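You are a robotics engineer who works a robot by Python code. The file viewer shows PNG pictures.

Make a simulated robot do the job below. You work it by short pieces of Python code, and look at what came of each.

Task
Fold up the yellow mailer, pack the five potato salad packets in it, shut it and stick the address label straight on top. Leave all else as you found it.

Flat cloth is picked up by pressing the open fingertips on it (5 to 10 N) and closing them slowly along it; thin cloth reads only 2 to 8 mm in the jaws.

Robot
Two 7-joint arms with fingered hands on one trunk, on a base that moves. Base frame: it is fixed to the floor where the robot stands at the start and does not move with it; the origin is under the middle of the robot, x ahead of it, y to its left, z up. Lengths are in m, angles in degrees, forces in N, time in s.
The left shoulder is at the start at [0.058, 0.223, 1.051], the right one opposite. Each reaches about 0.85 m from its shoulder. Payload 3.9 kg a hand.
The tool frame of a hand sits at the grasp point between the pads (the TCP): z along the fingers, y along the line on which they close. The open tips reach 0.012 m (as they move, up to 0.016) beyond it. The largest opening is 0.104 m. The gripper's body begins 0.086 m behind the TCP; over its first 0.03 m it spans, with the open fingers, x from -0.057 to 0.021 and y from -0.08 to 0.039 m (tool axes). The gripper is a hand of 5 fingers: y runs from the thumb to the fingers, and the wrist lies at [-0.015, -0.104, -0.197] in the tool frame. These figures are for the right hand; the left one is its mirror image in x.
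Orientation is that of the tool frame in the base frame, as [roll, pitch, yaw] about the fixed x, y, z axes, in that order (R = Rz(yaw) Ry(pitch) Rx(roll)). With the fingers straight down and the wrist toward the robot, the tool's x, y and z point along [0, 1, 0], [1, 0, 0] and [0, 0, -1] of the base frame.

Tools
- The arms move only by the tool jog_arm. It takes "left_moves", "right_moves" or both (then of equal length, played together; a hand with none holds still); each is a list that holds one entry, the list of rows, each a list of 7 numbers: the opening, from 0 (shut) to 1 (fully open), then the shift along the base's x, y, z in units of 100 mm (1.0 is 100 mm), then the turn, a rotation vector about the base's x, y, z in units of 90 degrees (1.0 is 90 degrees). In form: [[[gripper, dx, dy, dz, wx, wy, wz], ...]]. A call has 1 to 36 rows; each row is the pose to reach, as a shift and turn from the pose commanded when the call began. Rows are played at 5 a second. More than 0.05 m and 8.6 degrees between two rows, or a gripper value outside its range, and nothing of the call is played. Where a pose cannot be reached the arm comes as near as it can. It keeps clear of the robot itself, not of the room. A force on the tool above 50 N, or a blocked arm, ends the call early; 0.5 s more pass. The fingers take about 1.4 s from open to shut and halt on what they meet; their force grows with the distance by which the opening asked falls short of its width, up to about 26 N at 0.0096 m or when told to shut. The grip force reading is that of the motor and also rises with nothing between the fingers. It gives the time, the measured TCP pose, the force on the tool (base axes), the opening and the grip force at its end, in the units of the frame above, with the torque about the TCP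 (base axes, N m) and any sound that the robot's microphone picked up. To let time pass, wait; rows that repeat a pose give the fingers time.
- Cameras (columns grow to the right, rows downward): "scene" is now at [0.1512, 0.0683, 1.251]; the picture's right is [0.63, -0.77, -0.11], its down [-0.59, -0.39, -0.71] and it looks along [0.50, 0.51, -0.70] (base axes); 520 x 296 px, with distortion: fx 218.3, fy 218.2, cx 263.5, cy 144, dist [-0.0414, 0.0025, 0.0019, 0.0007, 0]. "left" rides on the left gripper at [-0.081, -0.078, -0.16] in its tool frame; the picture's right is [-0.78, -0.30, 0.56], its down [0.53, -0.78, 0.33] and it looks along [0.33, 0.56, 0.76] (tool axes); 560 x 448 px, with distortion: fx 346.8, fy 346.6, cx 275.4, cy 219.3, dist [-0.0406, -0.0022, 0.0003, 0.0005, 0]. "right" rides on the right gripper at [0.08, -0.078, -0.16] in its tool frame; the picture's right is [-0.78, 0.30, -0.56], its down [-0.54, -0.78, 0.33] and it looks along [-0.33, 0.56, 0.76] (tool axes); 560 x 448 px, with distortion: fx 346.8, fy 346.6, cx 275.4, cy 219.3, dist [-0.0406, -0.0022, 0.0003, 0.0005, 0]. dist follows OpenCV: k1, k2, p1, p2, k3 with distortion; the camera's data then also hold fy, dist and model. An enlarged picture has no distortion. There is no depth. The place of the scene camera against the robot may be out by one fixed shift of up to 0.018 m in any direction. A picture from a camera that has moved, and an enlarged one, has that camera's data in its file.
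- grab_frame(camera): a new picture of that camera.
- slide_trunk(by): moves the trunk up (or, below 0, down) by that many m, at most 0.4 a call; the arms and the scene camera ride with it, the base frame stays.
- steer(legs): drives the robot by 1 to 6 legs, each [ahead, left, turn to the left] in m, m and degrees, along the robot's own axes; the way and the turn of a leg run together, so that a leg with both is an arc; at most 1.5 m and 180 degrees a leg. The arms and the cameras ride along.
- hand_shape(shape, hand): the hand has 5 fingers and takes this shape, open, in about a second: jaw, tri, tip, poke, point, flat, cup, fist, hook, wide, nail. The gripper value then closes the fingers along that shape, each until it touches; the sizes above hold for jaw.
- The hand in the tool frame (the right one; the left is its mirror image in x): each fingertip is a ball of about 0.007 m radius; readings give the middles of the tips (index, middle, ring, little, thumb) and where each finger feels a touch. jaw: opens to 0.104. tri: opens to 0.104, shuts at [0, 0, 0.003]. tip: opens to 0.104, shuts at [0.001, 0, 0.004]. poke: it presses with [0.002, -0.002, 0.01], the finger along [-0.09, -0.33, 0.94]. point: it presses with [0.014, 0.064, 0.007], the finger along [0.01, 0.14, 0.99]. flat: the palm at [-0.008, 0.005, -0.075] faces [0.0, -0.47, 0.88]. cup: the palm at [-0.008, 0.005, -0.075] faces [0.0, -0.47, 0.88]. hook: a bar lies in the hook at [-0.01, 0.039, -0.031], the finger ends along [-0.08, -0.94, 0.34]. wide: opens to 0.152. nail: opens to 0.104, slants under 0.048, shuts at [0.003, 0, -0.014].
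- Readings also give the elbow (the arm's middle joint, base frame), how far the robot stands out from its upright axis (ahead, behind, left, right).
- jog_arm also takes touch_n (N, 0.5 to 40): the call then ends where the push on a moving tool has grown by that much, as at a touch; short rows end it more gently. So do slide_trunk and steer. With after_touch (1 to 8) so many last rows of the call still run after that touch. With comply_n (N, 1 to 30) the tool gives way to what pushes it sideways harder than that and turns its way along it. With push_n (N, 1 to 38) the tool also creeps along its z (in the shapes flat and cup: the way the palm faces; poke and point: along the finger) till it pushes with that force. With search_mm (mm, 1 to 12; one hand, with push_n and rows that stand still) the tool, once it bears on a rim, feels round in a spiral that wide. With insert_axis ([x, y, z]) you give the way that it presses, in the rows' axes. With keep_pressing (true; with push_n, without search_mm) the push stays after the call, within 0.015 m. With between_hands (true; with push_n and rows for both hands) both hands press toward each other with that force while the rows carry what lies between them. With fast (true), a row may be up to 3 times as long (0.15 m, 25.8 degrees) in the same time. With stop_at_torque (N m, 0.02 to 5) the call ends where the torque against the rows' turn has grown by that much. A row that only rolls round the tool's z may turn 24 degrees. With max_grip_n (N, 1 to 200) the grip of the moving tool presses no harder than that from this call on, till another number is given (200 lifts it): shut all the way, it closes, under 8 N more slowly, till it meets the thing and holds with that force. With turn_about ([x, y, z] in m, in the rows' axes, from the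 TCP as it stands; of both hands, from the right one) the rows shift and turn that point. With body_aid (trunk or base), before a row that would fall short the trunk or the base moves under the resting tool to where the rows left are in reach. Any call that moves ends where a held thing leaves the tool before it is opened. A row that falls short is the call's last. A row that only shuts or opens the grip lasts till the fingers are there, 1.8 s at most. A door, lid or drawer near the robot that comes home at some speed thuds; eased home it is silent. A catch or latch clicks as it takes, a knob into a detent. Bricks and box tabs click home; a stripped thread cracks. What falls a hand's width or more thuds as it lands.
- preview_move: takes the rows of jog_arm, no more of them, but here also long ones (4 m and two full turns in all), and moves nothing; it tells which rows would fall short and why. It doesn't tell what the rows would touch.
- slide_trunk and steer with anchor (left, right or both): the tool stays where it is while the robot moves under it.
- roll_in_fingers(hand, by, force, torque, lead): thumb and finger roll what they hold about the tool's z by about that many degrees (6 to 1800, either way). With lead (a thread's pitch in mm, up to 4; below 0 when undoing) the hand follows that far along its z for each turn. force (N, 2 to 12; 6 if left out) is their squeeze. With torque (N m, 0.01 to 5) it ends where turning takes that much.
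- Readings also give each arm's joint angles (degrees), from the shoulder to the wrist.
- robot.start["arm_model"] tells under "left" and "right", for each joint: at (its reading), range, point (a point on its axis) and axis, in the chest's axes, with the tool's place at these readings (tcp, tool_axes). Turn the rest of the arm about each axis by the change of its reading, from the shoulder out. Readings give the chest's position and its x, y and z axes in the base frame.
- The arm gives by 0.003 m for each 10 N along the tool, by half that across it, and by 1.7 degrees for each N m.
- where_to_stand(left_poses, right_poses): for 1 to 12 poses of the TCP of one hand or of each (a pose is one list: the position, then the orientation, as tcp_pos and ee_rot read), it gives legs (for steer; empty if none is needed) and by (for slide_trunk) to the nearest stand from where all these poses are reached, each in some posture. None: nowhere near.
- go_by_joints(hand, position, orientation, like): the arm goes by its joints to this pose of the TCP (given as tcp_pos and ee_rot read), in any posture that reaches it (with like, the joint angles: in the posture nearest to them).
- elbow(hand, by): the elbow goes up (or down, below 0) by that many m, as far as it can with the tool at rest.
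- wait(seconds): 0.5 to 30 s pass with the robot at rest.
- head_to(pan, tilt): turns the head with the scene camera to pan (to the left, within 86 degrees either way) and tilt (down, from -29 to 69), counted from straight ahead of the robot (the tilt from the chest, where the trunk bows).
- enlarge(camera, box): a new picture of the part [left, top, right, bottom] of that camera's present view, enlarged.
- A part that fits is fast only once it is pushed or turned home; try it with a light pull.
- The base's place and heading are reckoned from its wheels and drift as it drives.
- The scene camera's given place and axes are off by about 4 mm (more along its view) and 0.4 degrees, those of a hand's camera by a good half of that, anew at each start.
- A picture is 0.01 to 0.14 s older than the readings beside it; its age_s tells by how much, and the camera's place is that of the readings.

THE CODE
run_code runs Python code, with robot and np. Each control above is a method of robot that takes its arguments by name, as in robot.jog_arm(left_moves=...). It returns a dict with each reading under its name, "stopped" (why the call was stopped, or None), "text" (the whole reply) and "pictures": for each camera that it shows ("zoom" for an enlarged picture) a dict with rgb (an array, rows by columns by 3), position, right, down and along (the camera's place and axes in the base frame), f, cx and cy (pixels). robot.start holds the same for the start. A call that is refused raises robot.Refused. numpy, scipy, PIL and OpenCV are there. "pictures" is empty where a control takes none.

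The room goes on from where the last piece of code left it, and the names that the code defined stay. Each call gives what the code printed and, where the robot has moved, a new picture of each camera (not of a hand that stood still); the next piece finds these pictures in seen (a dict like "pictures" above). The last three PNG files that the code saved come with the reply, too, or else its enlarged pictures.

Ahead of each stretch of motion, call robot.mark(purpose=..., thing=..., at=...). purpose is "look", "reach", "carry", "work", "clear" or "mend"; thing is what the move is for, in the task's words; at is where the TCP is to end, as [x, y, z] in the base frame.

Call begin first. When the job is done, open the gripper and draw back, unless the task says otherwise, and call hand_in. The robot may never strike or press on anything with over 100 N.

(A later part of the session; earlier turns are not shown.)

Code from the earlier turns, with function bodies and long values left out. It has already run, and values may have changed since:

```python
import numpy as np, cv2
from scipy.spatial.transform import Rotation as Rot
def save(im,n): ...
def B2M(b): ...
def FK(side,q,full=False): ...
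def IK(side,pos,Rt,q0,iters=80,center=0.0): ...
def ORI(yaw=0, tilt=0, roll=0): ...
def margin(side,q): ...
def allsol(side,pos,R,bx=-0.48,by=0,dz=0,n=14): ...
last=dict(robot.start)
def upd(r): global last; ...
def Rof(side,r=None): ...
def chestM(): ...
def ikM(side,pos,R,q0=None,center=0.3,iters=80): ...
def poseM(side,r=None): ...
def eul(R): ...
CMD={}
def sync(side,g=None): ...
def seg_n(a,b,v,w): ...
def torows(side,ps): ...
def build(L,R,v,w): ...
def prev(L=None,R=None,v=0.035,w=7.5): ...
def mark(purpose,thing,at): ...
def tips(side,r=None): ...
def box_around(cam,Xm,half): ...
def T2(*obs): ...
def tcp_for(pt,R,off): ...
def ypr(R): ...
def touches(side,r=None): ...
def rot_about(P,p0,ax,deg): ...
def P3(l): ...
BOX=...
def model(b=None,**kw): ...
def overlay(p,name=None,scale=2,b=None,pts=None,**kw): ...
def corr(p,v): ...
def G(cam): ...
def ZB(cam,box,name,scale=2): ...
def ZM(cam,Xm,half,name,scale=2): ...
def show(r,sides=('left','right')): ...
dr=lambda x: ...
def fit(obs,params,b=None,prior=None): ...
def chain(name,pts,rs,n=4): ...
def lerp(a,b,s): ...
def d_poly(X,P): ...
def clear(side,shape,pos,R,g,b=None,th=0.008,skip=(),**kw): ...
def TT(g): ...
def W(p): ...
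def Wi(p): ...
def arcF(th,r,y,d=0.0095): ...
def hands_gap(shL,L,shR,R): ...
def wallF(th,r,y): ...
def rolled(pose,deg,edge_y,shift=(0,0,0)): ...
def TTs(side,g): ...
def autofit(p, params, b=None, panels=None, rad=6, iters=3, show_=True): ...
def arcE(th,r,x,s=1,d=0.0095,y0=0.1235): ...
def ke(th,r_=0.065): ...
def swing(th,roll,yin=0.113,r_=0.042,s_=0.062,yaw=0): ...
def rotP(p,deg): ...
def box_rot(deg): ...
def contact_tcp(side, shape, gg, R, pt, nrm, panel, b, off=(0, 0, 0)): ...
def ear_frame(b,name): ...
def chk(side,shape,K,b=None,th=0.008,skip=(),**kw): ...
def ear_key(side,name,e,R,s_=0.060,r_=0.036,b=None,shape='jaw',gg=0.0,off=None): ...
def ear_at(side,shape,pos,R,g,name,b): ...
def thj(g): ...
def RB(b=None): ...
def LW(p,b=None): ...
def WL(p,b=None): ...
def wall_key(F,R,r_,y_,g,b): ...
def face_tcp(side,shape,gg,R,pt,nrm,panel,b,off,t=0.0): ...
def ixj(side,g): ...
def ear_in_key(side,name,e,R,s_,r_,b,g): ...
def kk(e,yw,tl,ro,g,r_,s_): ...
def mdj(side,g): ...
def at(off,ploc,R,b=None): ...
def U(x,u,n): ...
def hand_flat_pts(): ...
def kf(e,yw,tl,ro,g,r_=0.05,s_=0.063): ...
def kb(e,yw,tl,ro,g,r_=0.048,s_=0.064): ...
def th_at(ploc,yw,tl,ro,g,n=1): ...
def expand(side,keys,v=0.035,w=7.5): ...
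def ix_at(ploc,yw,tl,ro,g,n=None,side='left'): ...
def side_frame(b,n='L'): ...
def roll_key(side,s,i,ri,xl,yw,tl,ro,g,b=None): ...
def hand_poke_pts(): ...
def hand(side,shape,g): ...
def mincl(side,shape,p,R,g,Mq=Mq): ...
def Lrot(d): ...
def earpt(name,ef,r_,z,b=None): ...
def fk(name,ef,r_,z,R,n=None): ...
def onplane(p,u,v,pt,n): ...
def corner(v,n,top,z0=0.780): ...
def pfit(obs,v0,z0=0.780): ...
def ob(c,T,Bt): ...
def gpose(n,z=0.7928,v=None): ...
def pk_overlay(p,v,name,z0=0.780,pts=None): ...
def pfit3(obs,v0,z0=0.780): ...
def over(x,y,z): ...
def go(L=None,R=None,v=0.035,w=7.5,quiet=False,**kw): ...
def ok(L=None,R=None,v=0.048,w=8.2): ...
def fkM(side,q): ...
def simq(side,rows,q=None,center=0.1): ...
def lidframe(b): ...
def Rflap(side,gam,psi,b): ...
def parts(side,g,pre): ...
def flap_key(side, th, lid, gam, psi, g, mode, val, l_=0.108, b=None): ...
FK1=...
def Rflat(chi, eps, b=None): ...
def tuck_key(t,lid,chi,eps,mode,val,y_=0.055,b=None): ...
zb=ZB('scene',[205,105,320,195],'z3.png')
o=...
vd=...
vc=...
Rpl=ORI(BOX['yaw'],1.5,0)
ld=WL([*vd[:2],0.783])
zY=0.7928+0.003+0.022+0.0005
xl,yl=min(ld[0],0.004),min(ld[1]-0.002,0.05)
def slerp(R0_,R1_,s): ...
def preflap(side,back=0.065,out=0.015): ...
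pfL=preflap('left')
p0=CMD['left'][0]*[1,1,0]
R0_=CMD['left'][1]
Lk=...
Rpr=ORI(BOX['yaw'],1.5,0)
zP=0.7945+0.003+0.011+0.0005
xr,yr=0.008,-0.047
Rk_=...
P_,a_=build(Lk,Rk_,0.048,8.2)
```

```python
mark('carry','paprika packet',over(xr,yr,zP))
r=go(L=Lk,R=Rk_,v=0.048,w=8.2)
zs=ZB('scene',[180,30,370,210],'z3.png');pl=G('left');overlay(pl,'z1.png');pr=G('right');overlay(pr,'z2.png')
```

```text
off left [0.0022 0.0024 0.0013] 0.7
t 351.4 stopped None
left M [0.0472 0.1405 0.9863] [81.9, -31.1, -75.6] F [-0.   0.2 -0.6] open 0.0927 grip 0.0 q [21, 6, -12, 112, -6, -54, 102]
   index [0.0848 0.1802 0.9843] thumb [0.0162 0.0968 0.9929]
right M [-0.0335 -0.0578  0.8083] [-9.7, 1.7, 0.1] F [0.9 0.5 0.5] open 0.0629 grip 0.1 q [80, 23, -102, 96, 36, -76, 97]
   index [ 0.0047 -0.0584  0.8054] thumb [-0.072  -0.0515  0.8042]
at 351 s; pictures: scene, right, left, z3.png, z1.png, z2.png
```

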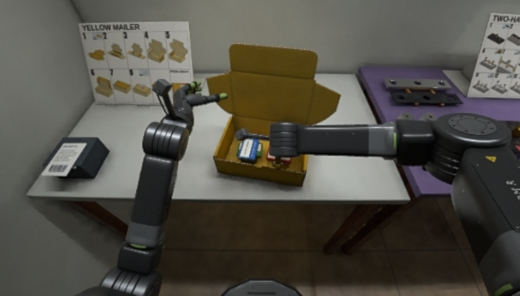

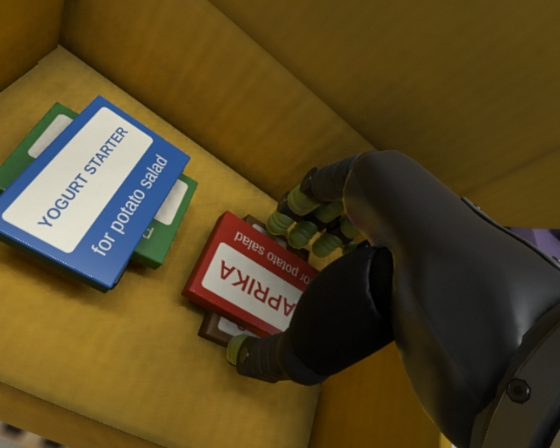

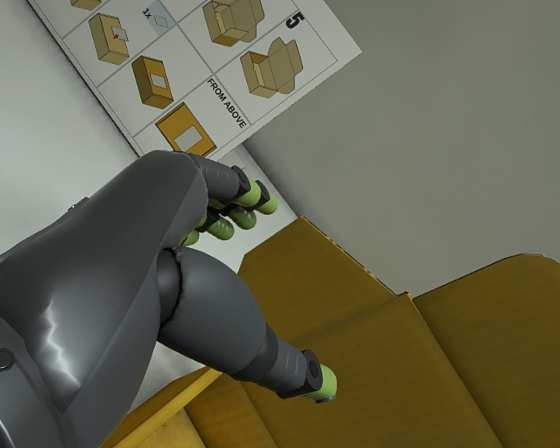

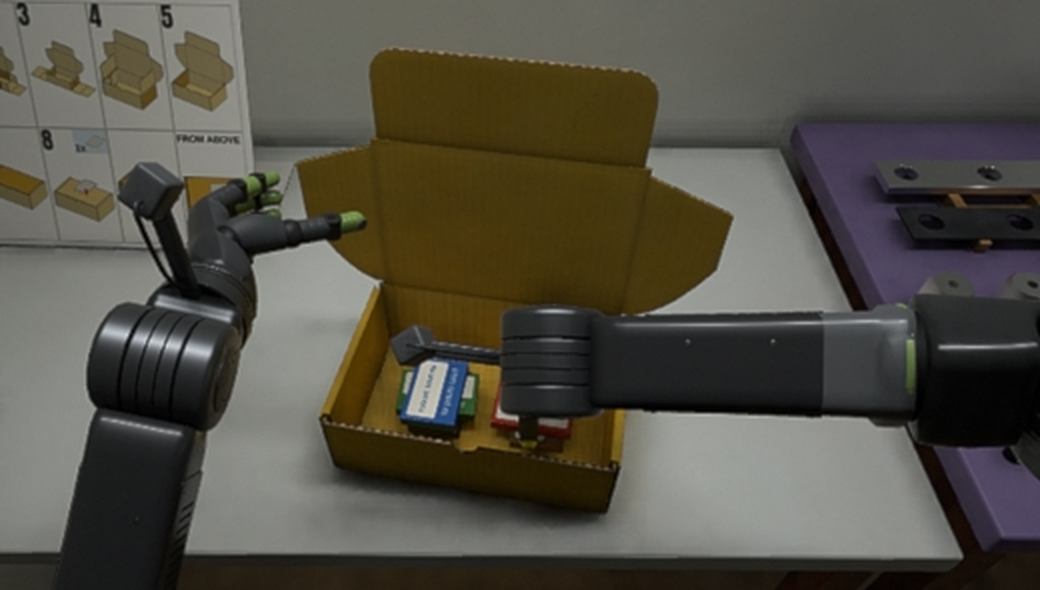

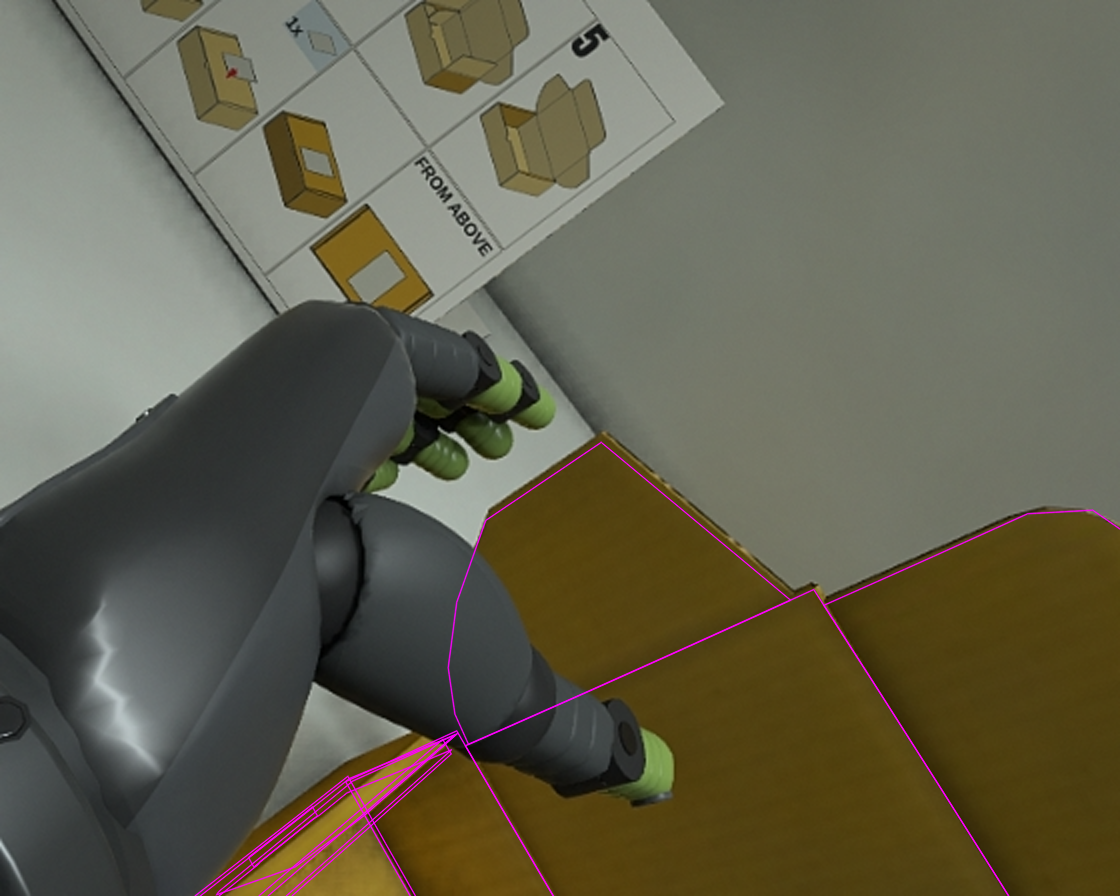

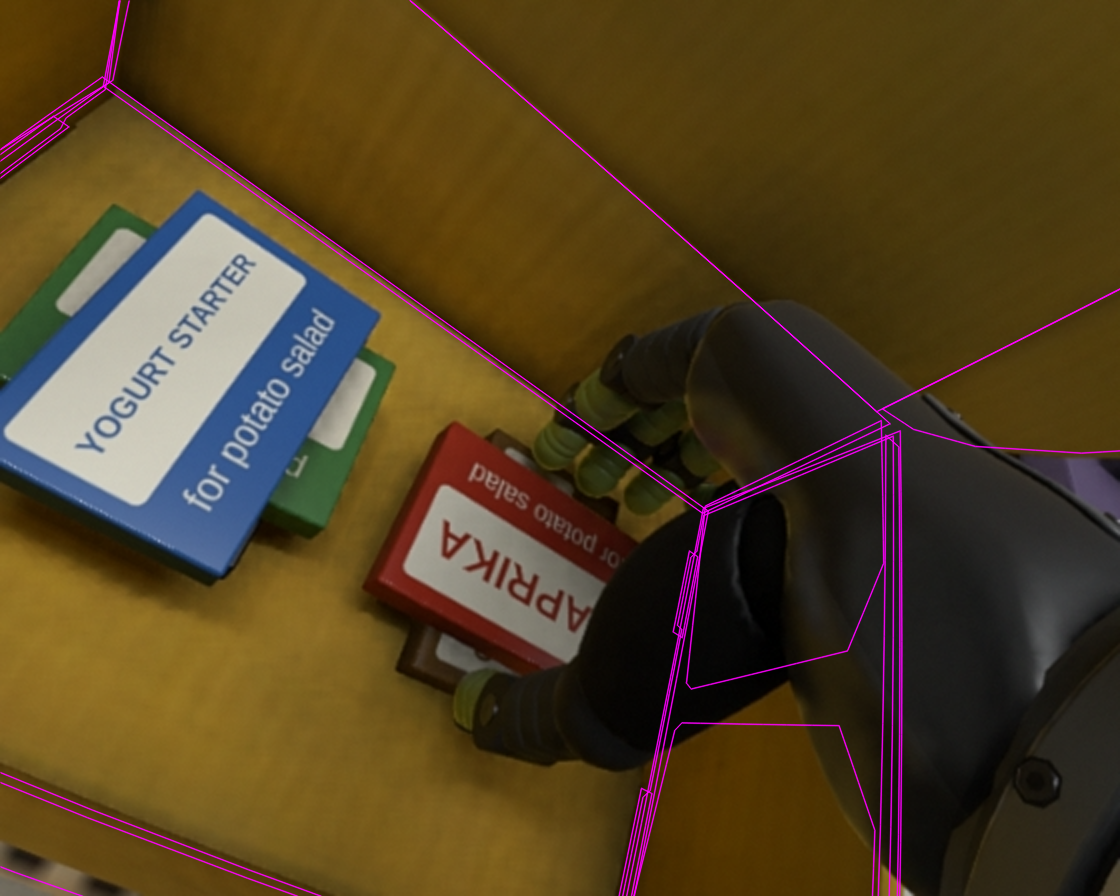

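```python
pfR=preflap('right');print(pfR[0])
p0=CMD['right'][0]*[1,1,0];R0_=CMD['right'][1]
Rk_=[(p0+[0,0,0.825],None,0.62,1),(p0+[0,0,0.903],None,0.66,2),(np.array([-0.07,-0.19,0.945]),slerp(R0_,pfR[1],0.3),0.9,5),(np.array([-0.06,-0.215,0.97]),slerp(R0_,pfR[1],0.7),0.9,7),pfR+(5,)]
for r_ in expand('right',Rk_,0.048,8.2): print(r_[0].round(3),clear('right','jaw',*r_,th=0.02),hands_gap('jaw',pfL,'jaw',r_))
print(ok(None,Rk_))
FR_=[flap_key('right',*ky)[0] for ky in FK1];FL_=[flap_key('left',*ky)[0] for ky in FK1]
n=len(expand('right',Rk_,0.048,8.2))
print(ok([tuple(CMD['left'])+(n,)]+[k+(1,) for k in FL_[:1]+FL_[2::2]+FL_[-1:]],Rk_+[k+(1,) for k in FR_[:1]+FR_[2::2]+FR_[-1:]]))
print([np.round(x[0]).astype(int).tolist() for x in simq('right',expand('right',Rk_+FR_,0.048,8.2))[::4]])
```

```text
[-0.01124993 -0.17533853  0.98499698]
[-0.033 -0.057  0.825] {'tR': ('l1', 20)} ('wrist0', 'camtip', 81)
[-0.033 -0.057  0.864] {} ('wrist0', 'camtip', 79)
[-0.033 -0.057  0.903] {} ('wrist0', 'camtip', 87)
[-0.04  -0.084  0.911] {} ('wrist0', 'camtip', 119)
[-0.048 -0.11   0.92 ] {} ('wristbase', 'camtip', 151)
[-0.055 -0.137  0.928] {} ('wristbase', 'camtip', 184)
[-0.063 -0.163  0.937] {} ('wristbase', 'camtip', 217)
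[-0.07  -0.19   0.945] {} ('wristbase', 'camtip', 250)
[-0.069 -0.194  0.949] {} ('wristbase', 'camtip', 260)
[-0.067 -0.197  0.952] {} ('wristbase', 'camtip', 270)
[-0.066 -0.201  0.956] {} ('thtip', 'thtip', 274)
[-0.064 -0.204  0.959] {} ('thtip', 'thtip', 272)
[-0.063 -0.208  0.963] {} ('thtip', 'thtip', 271)
[-0.061 -0.211  0.966] {} ('thtip', 'thtip', 270)
[-0.06  -0.215  0.97 ] {} ('thtip', 'thtip', 269)
[-0.05  -0.207  0.973] {} ('thtip', 'thtip', 255)
[-0.04  -0.199  0.976] {} ('thtip', 'thtip', 242)
[-0.031 -0.191  0.979] {} ('thtip', 'thtip', 229)
[-0.021 -0.183  0.982] {} ('thtip', 'thtip', 217)
[-0.011 -0.175  0.985] {'dR': ('ixtip', 16)} ('thtip', 'thtip', 206)
True
True
[[78, 23, -97, 97, 35, -80, 94], [82, 38, -88, 115, 37, -85, 99], [67, 58, -74, 130, 24, -81, 114], [43, 56, -53, 133, 7, -81, 126], [17, 26, -25, 130, -18, -78, 118], [17, 1, -17, 115, -37, -64, 121], [21, -4, -24, 108, -54, -73, 130], [16, 1, -24, 124, -25, -71, 116], [-7, 5, -23, 131, -27, -49, 117]]
at 351 s; pictures: scene
```

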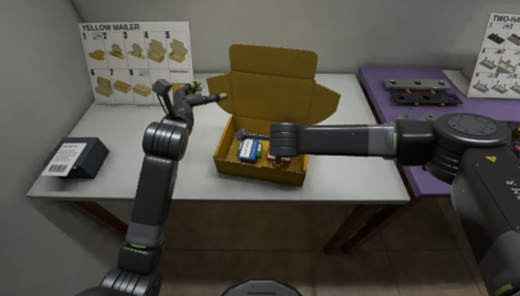

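```python
mark('reach','dust flaps of the mailer',pfR[0])
r=go(R=Rk_,v=0.048,w=8.2);show(r,['left'])
zs=ZB('scene',[180,30,370,210],'z3.png');pl=G('left');overlay(pl,'z1.png');pr=G('right');overlay(pr,'z2.png');overlay(zs,'z3.png')
```

```text
t 355.8 stopped None
right M [-0.0115 -0.1753  0.9846] [-99.4, -27.9, 76.2] F [ 0.9 -0.4  0.7] open 0.0948 grip 0.0 q [49, 40, -68, 122, -19, -94, 169]
   index [ 0.0091 -0.2236  0.9841] thumb [-0.025  -0.1223  0.9912]
t 355.8 stopped None
left M [0.0465 0.1399 0.987 ] [81.6, -30.7, -75.7] F [-0.   0.1 -0.4] open 0.0927 grip 0.1 q [21, 5, -12, 111, -6, -54, 102]
   index [0.0841 0.1797 0.9851] thumb [0.0154 0.0963 0.9935]
at 356 s; pictures: scene, right, z1.png, z2.png, z3.png
```

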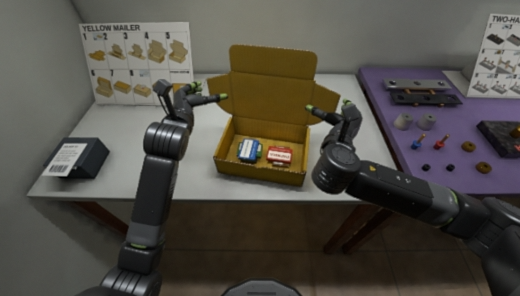

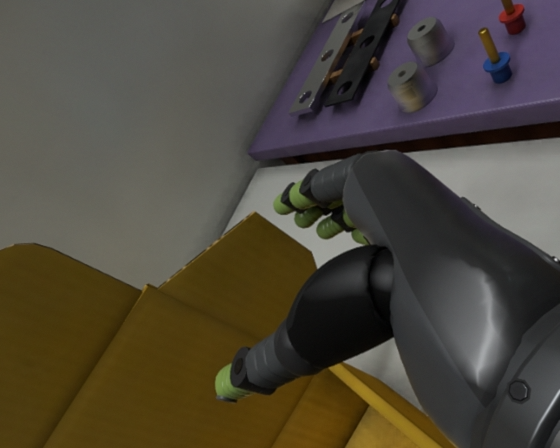

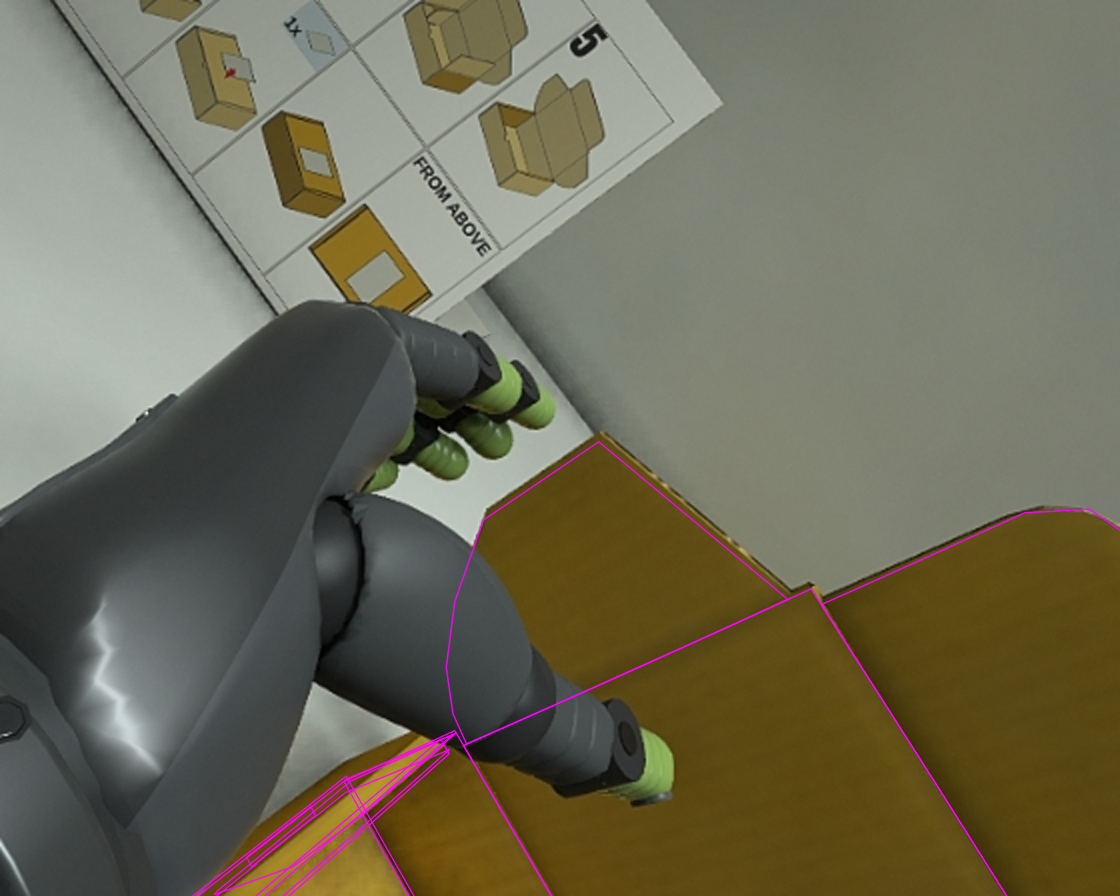

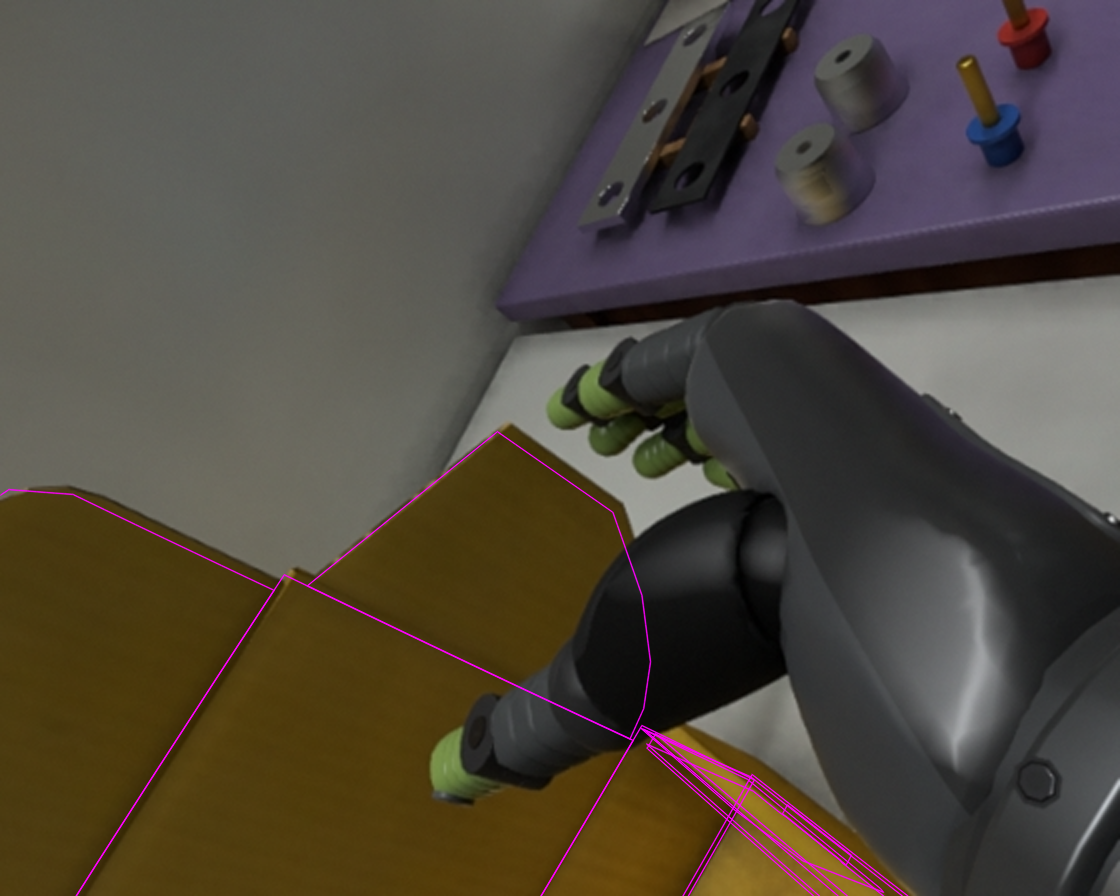

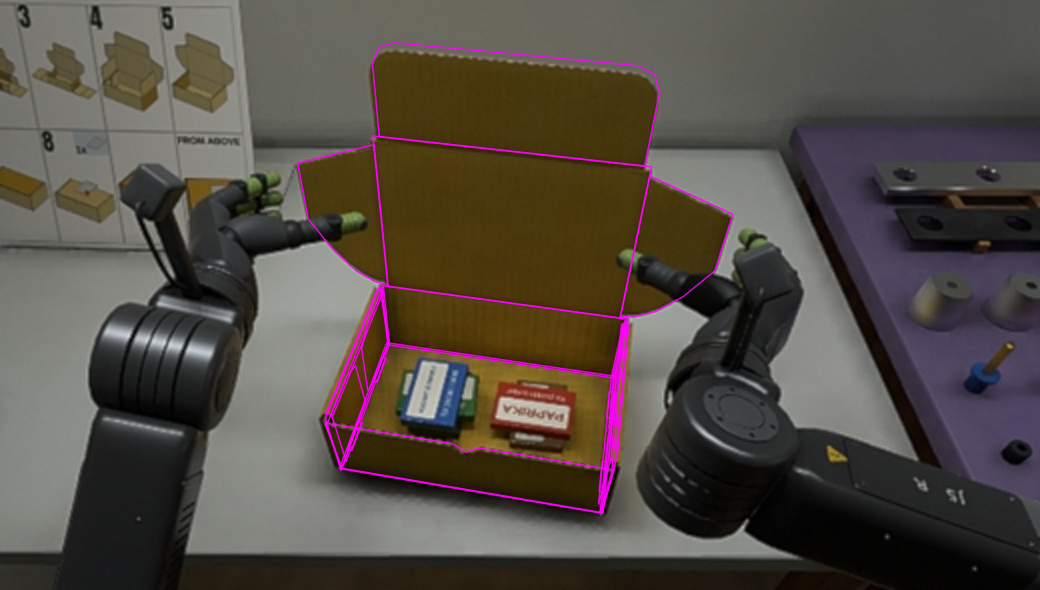

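```python
print(B2M(last['right_elbow']).round(3),B2M(last['left_elbow']).round(3))
m=model()
for nm,(c1,uv1,uv2) in {'dL top':(pl,(603,435),(297,162)),'dL low':(pl,(488,512),(309,217)),'lid TL':(pl,(815,586),(372,139)),'dR top':(pr,(510,426),(734,217)),'dR low':(pr,(622,503),(716,271)),'lid TR':(pr,(294,570),(654,170))}.items():
    X_,e=T2((c1,*uv1),(zs,*uv2));o_,a,ey,c=lidframe(BOX);print(nm,np.round([(X_-o_)@a,(X_-o_)@ey,(X_-o_)@c],4),e)
mark('reach','dust flaps of the mailer',pfR[0])
r=upd(robot.elbow(hand='right',by=-0.13));show(r,['right']);print(B2M(r['right_elbow']).round(3),(poseM('right')[0]-CMD['right'][0]).round(4))
```

```text
[-0.335 -0.417  0.984] [-0.412  0.249  0.858]
dL top [-0.0009  0.1902  0.1282] [0.001, 0.001]
dL low [-0.008   0.1916  0.066 ] [0.0007, 0.0007]
lid TL [0.003  0.1166 0.1615] [0.002, 0.002]
dR top [-0.0084 -0.1939  0.1196] [0.0008, 0.0008]
dR low [-0.033  -0.1983  0.0441] [0.0007, 0.0007]
lid TR [ 0.0019 -0.1193  0.1594] [0.0002, 0.0002]
t 357.5 stopped None
right M [-0.0125 -0.1759  0.9844] [-99.2, -27.6, 76.3] F [0.4 0.9 0.3] open 0.0948 grip 0.2 q [18, 15, -28, 122, -35, -75, 133]
   index [ 0.008  -0.2242  0.984 ] thumb [-0.0261 -0.1229  0.9909]
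[-0.427 -0.3    0.859] [-0.0013 -0.0005 -0.0006]
at 357 s; pictures: scene
```

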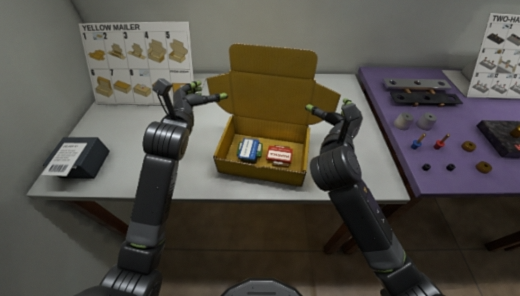

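```python
BOX['y']-=0.0013
FR_=[flap_key('right',*ky)[0] for ky in FK1];FL_=[flap_key('left',*ky)[0] for ky in FK1]
o_,a,ey,c=lidframe(BOX)
def entry(side,K):
    sg=1 if side=='left' else -1
    return [(K[0][0]+a*0.025+ey*sg*0.016,K[0][1],0.9,2),(K[0][0]+a*0.002+ey*sg*0.007,K[0][1],0.84,2),(K[0][0]+ey*sg*0.0015,K[0][1],0.75,2)]
Lk=entry('left',FL_)+[k+(2,) for k in FL_[1:4]];Rk_=entry('right',FR_)+[k+(2,) for k in FR_[1:4]]
for r_ in expand('right',Rk_,0.048,8.2)[:6]: print(clear('right','jaw',*r_,th=0.02))
if ok(Lk,Rk_):
    mark('work','dust flaps of the mailer: fold them in',FR_[3][0])
    r=go(L=Lk,R=Rk_,v=0.048,w=8.2,max_grip_n=200)
    kw=dict(dL=35,dR=35,lid=-2)
    zs=ZB('scene',[180,30,370,210],'z3.png');pl=G('left');overlay(pl,'z1.png',**kw);pr=G('right');overlay(pr,'z2.png',**kw);overlay(zs,'z3.png',**kw)
```

```text
{'dR': ('mtip', 6)}
{'dR': ('rtip', 13)}
{'lid': ('thtip', 11), 'dR': ('m1', 11)}
{'lid': ('thtip', -1), 'dR': ('thtip', 5)}
{'lid': ('thtip', -3), 'dR': ('thtip', 4)}
{'lid': ('thtip', -5), 'dR': ('r1', 2)}
  off left [ 0.0005  0.0039 -0.0002] 0.6
t 360.3 stopped None
left M [0.0714 0.1093 0.9821] [81.6, -19.3, -75.9] F [1.3 3.5 0.4] open 0.0837 grip 0.0 q [33, 13, -35, 103, -27, -66, 134]
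   index [0.0983 0.1515 0.9833] thumb [0.051  0.0636 0.9854]
right M [ 0.0239 -0.1568  0.9817] [-97.8, -15.4, 76.0] F [-1.3 -1.8 -1.2] open 0.0443 grip 0.0 q [28, 9, -36, 108, -45, -85, 140]
   index [ 0.0331 -0.1869  0.9845] thumb [ 0.0228 -0.1326  0.9843]
   touch left [[0.0691, 0.1592, 0.9915], None, None, [0.0637, 0.1589, 0.9405], None]
   touch right [[-0.0005, -0.1961, 0.9948], None, None, [-0.0044, -0.1949, 0.9421], None]
at 361 s; pictures: scene, right, left, z1.png, z2.png, z3.png
```

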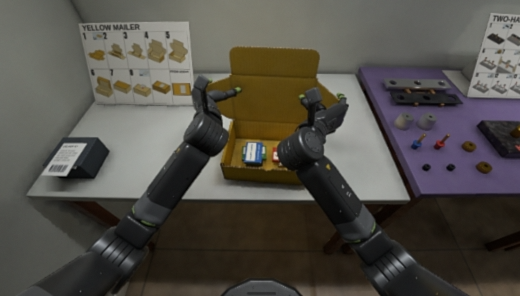

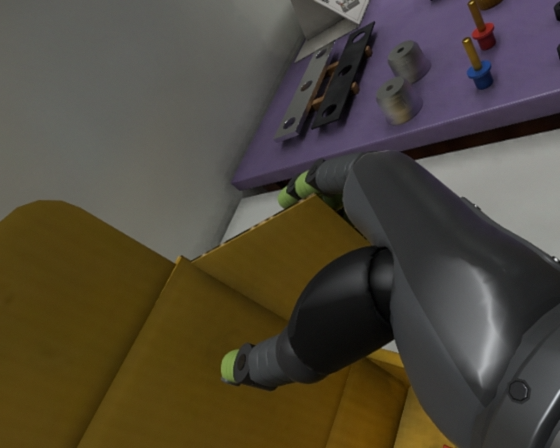

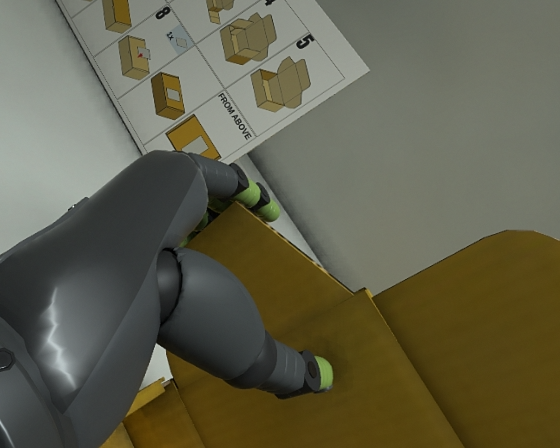

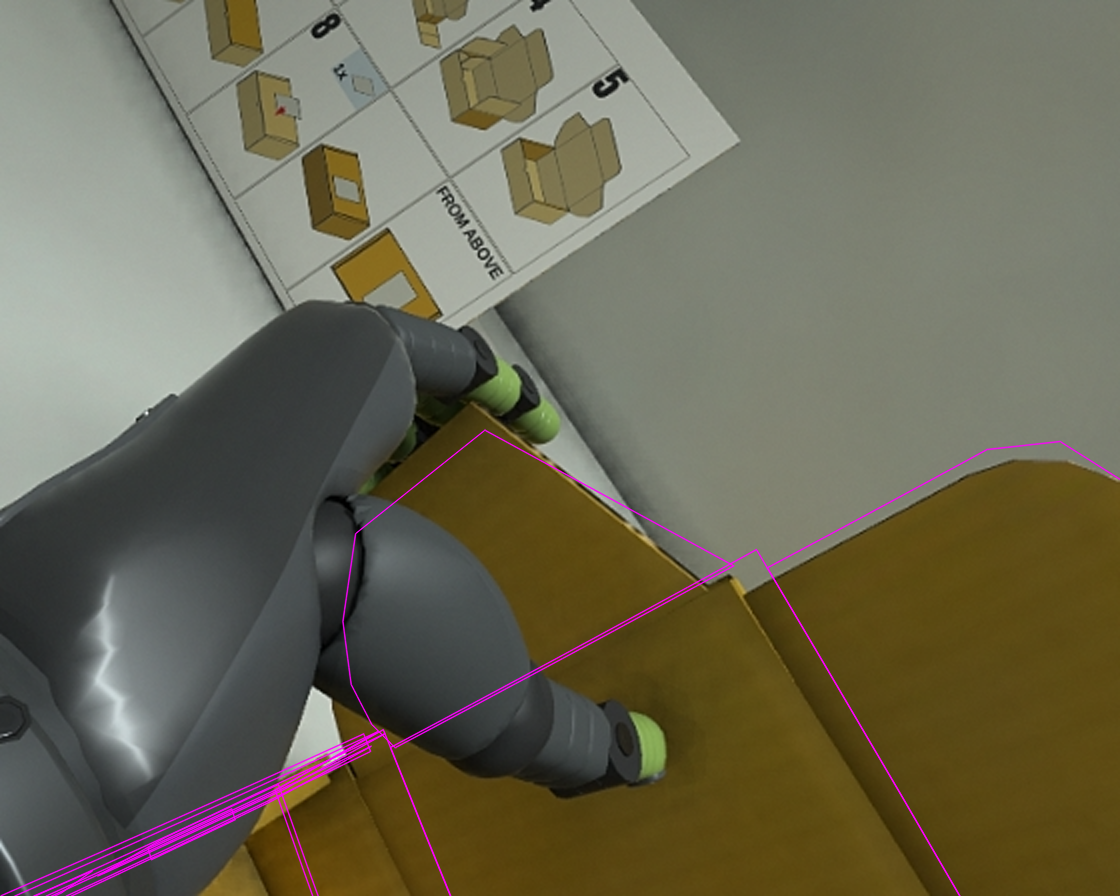

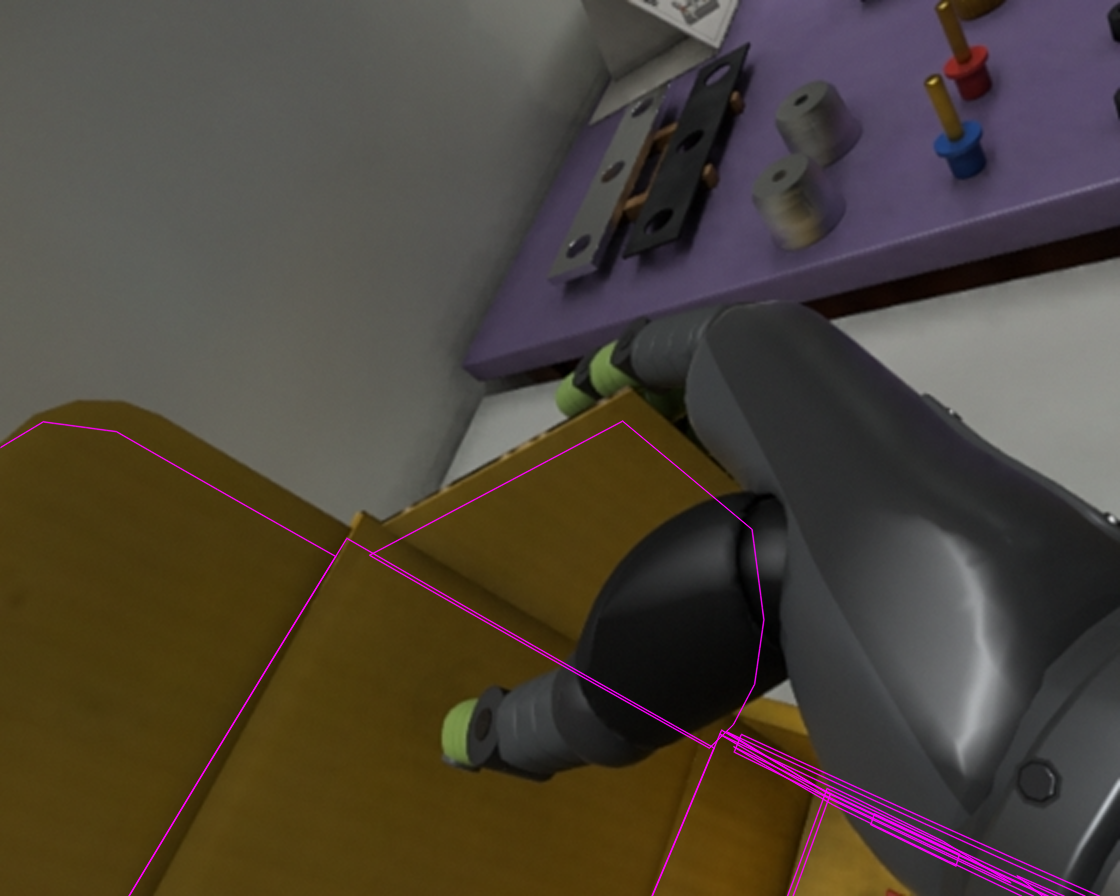

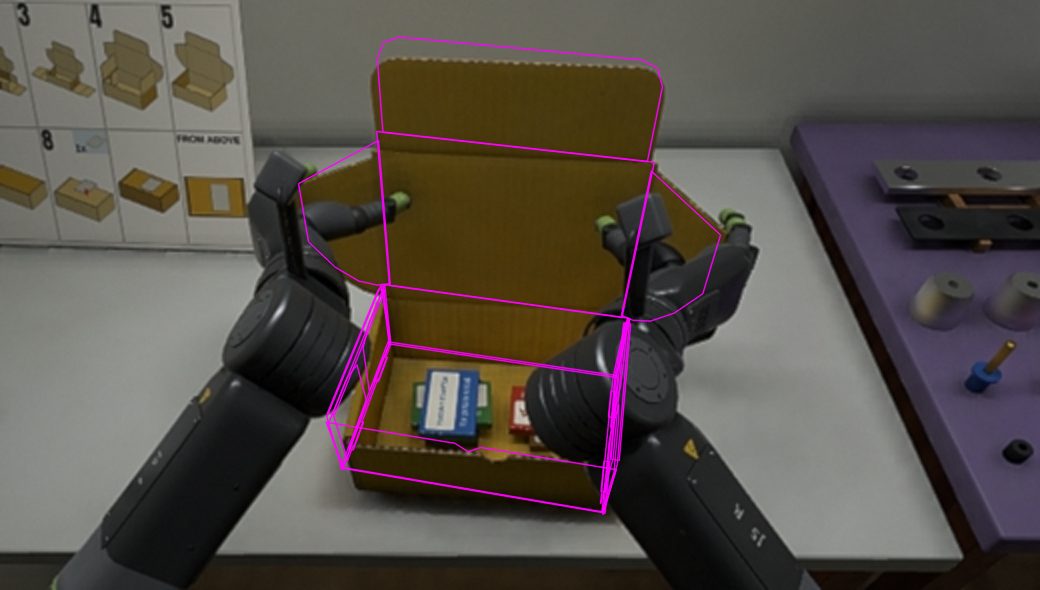

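```python
r=upd(robot.wait(seconds=0.5));show(r)
zs=ZB('scene',[180,30,370,210],'z3.png');pl=G('left');pr=G('right')
obs=[(pl,(476,404),'dL',5),(pl,(730,576),'lid',1),(pl,(708,587),'dL',6),(pr,(631,390),'dR',5),(pr,(361,512),'lid',2),(pr,(382,520),'dR',6),(zs,(357,489),'bottom',3),(zs,(346,447),'front',1),(zs,(495,460),'front',3),(zs,(378,152),'lid',1),(zs,(655,163),'lid',2),(zs,(381,285),'back',1),(pl,(340,772),'back',1)]
o=fit(obs,['x','y','yaw','B','lid','dL','dR'],{**BOX,'dL':25,'dR':25})
b2={**BOX,**o}
overlay(pl,'z1.png',b=b2);overlay(pr,'z2.png',b=b2);overlay(zs,'z3.png',b=b2)
```

```text
t 361.2 stopped None
left M [0.0716 0.1092 0.9825] [81.2, -19.2, -75.8] F [ 0.2  3.7 -1.2] open 0.083 grip 0.1 q [33, 13, -34, 103, -26, -66, 134]
   index [0.0988 0.1499 0.9827] thumb [0.0509 0.0636 0.9858]
right M [ 0.0233 -0.1567  0.9833] [-98.7, -16.3, 76.1] F [-1.9 -3.4 -0.8] open 0.0849 grip 0.1 q [28, 9, -36, 109, -45, -85, 140]
   index [ 0.0347 -0.205   0.9853] thumb [ 0.0201 -0.1081  0.986 ]
   touch left [None, None, None, [0.0633, 0.158, 0.9414], None]
   touch right [[-0.0008, -0.2029, 0.995], None, None, [-0.0031, -0.2041, 0.9445], None]
  > left_mean force: [-0.67, 2.47, -0.72]
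  > right_mean force: [0.2, -2.17, -0.46]
{'x': -0.0411, 'y': -0.0219, 'yaw': -5.267, 'B': 87.4051, 'lid': -3.3236, 'dL': 5.9117, 'dR': 32.5962} res [ 2.2  6.8  3.3  5.9  1.   8.  -3.3  2.7 -1.5  7.7 -0.6 12.1 -1.  -1.3
 -1.9 -2.6 -3.   0.7 -2.5 -2.7  1.5  0.7  0.4  7.1  2.5  0.6]
at 362 s; pictures: scene, z1.png, z2.png, z3.png
```

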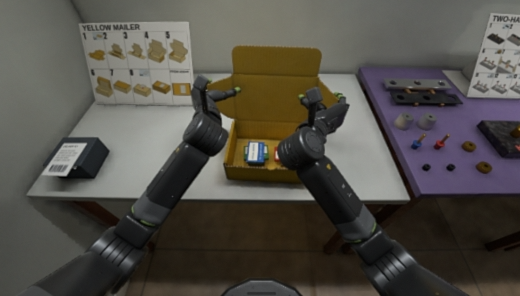

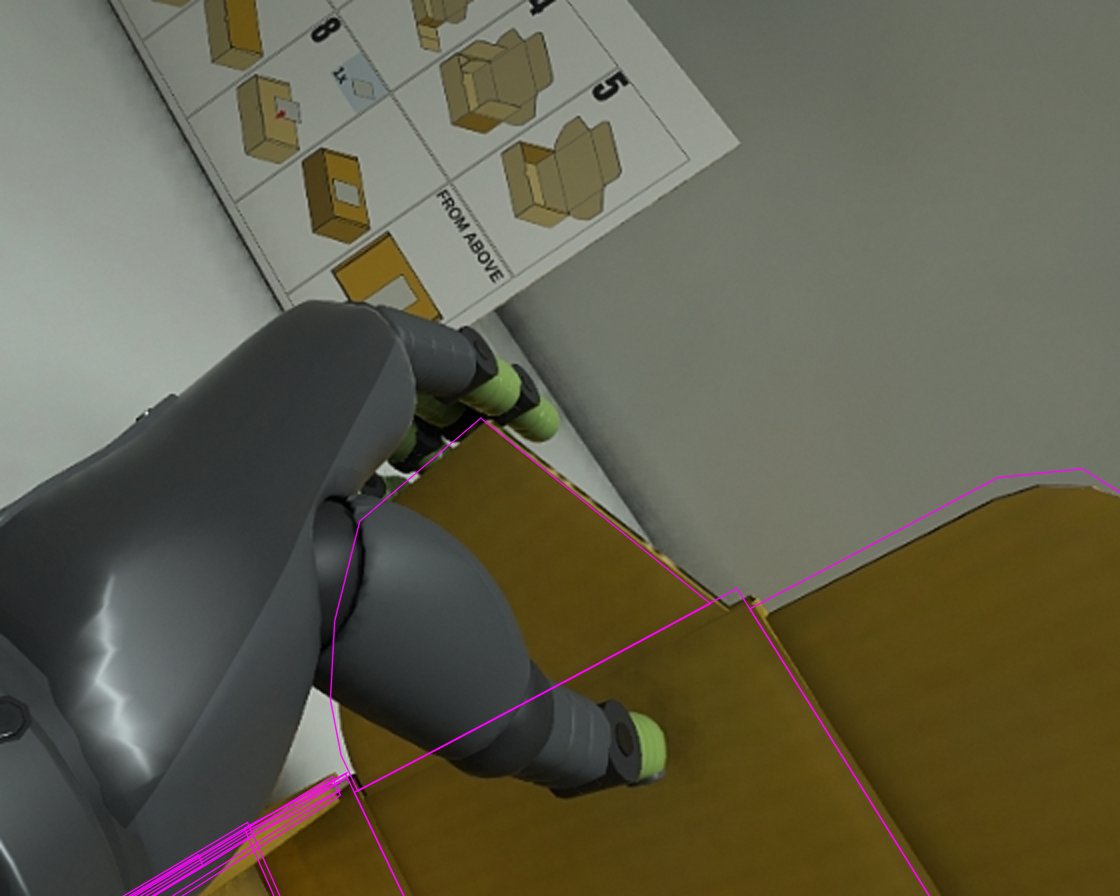

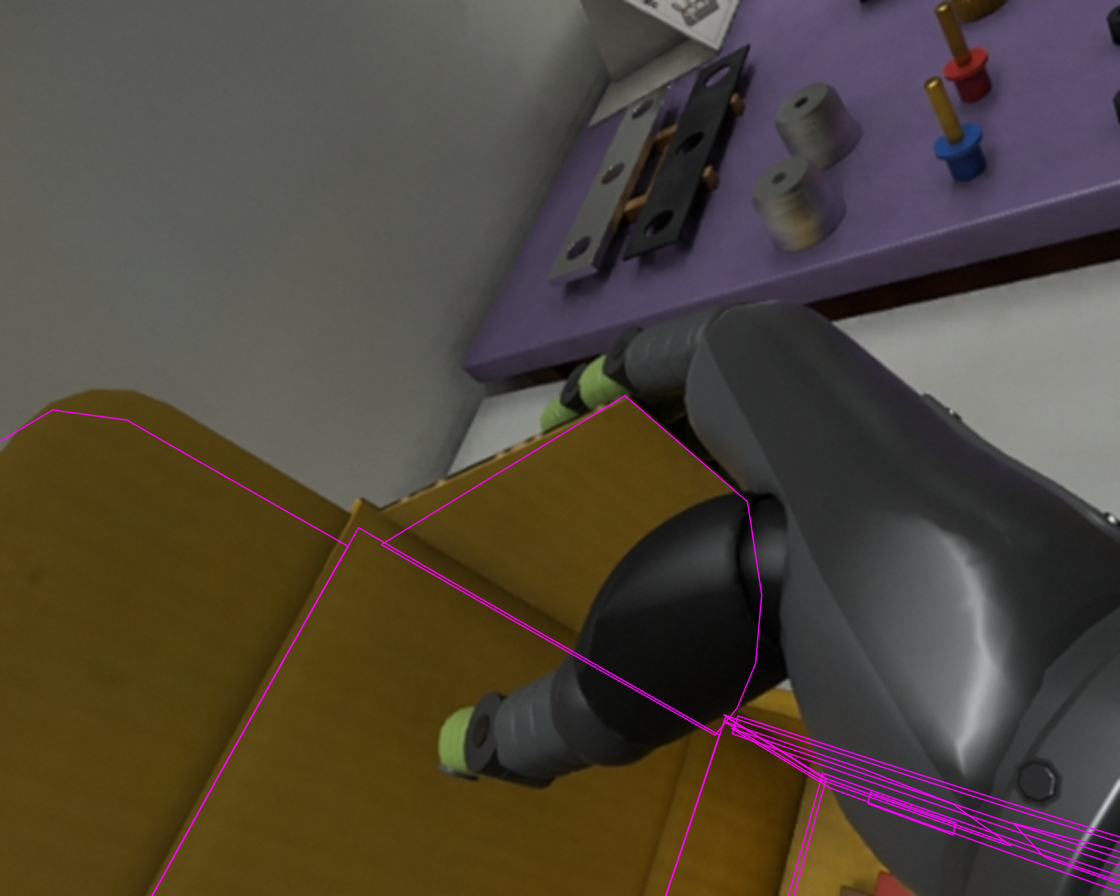

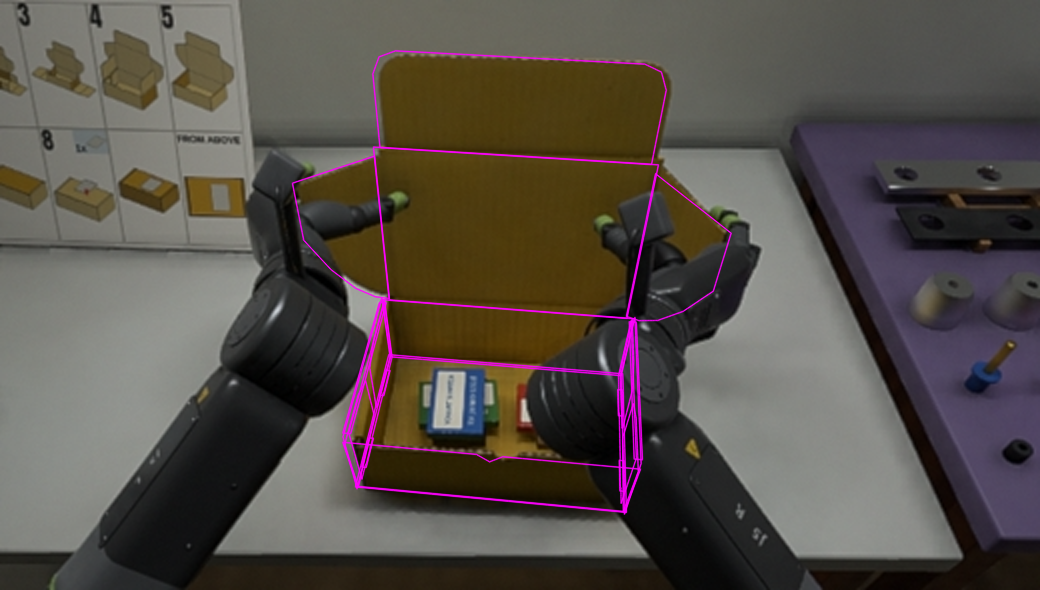

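```python
zs=ZB('scene',[180,30,370,210],'z3.png');pl=G('left');pr=G('right')
save(cv2.resize(pl['rgb'],None,fx=2,fy=2,interpolation=cv2.INTER_CUBIC),'z1.png');save(cv2.resize(pr['rgb'],None,fx=2,fy=2,interpolation=cv2.INTER_CUBIC),'z2.png')
```

```text
at 362 s; pictures: z3.png, z1.png, z2.png
```

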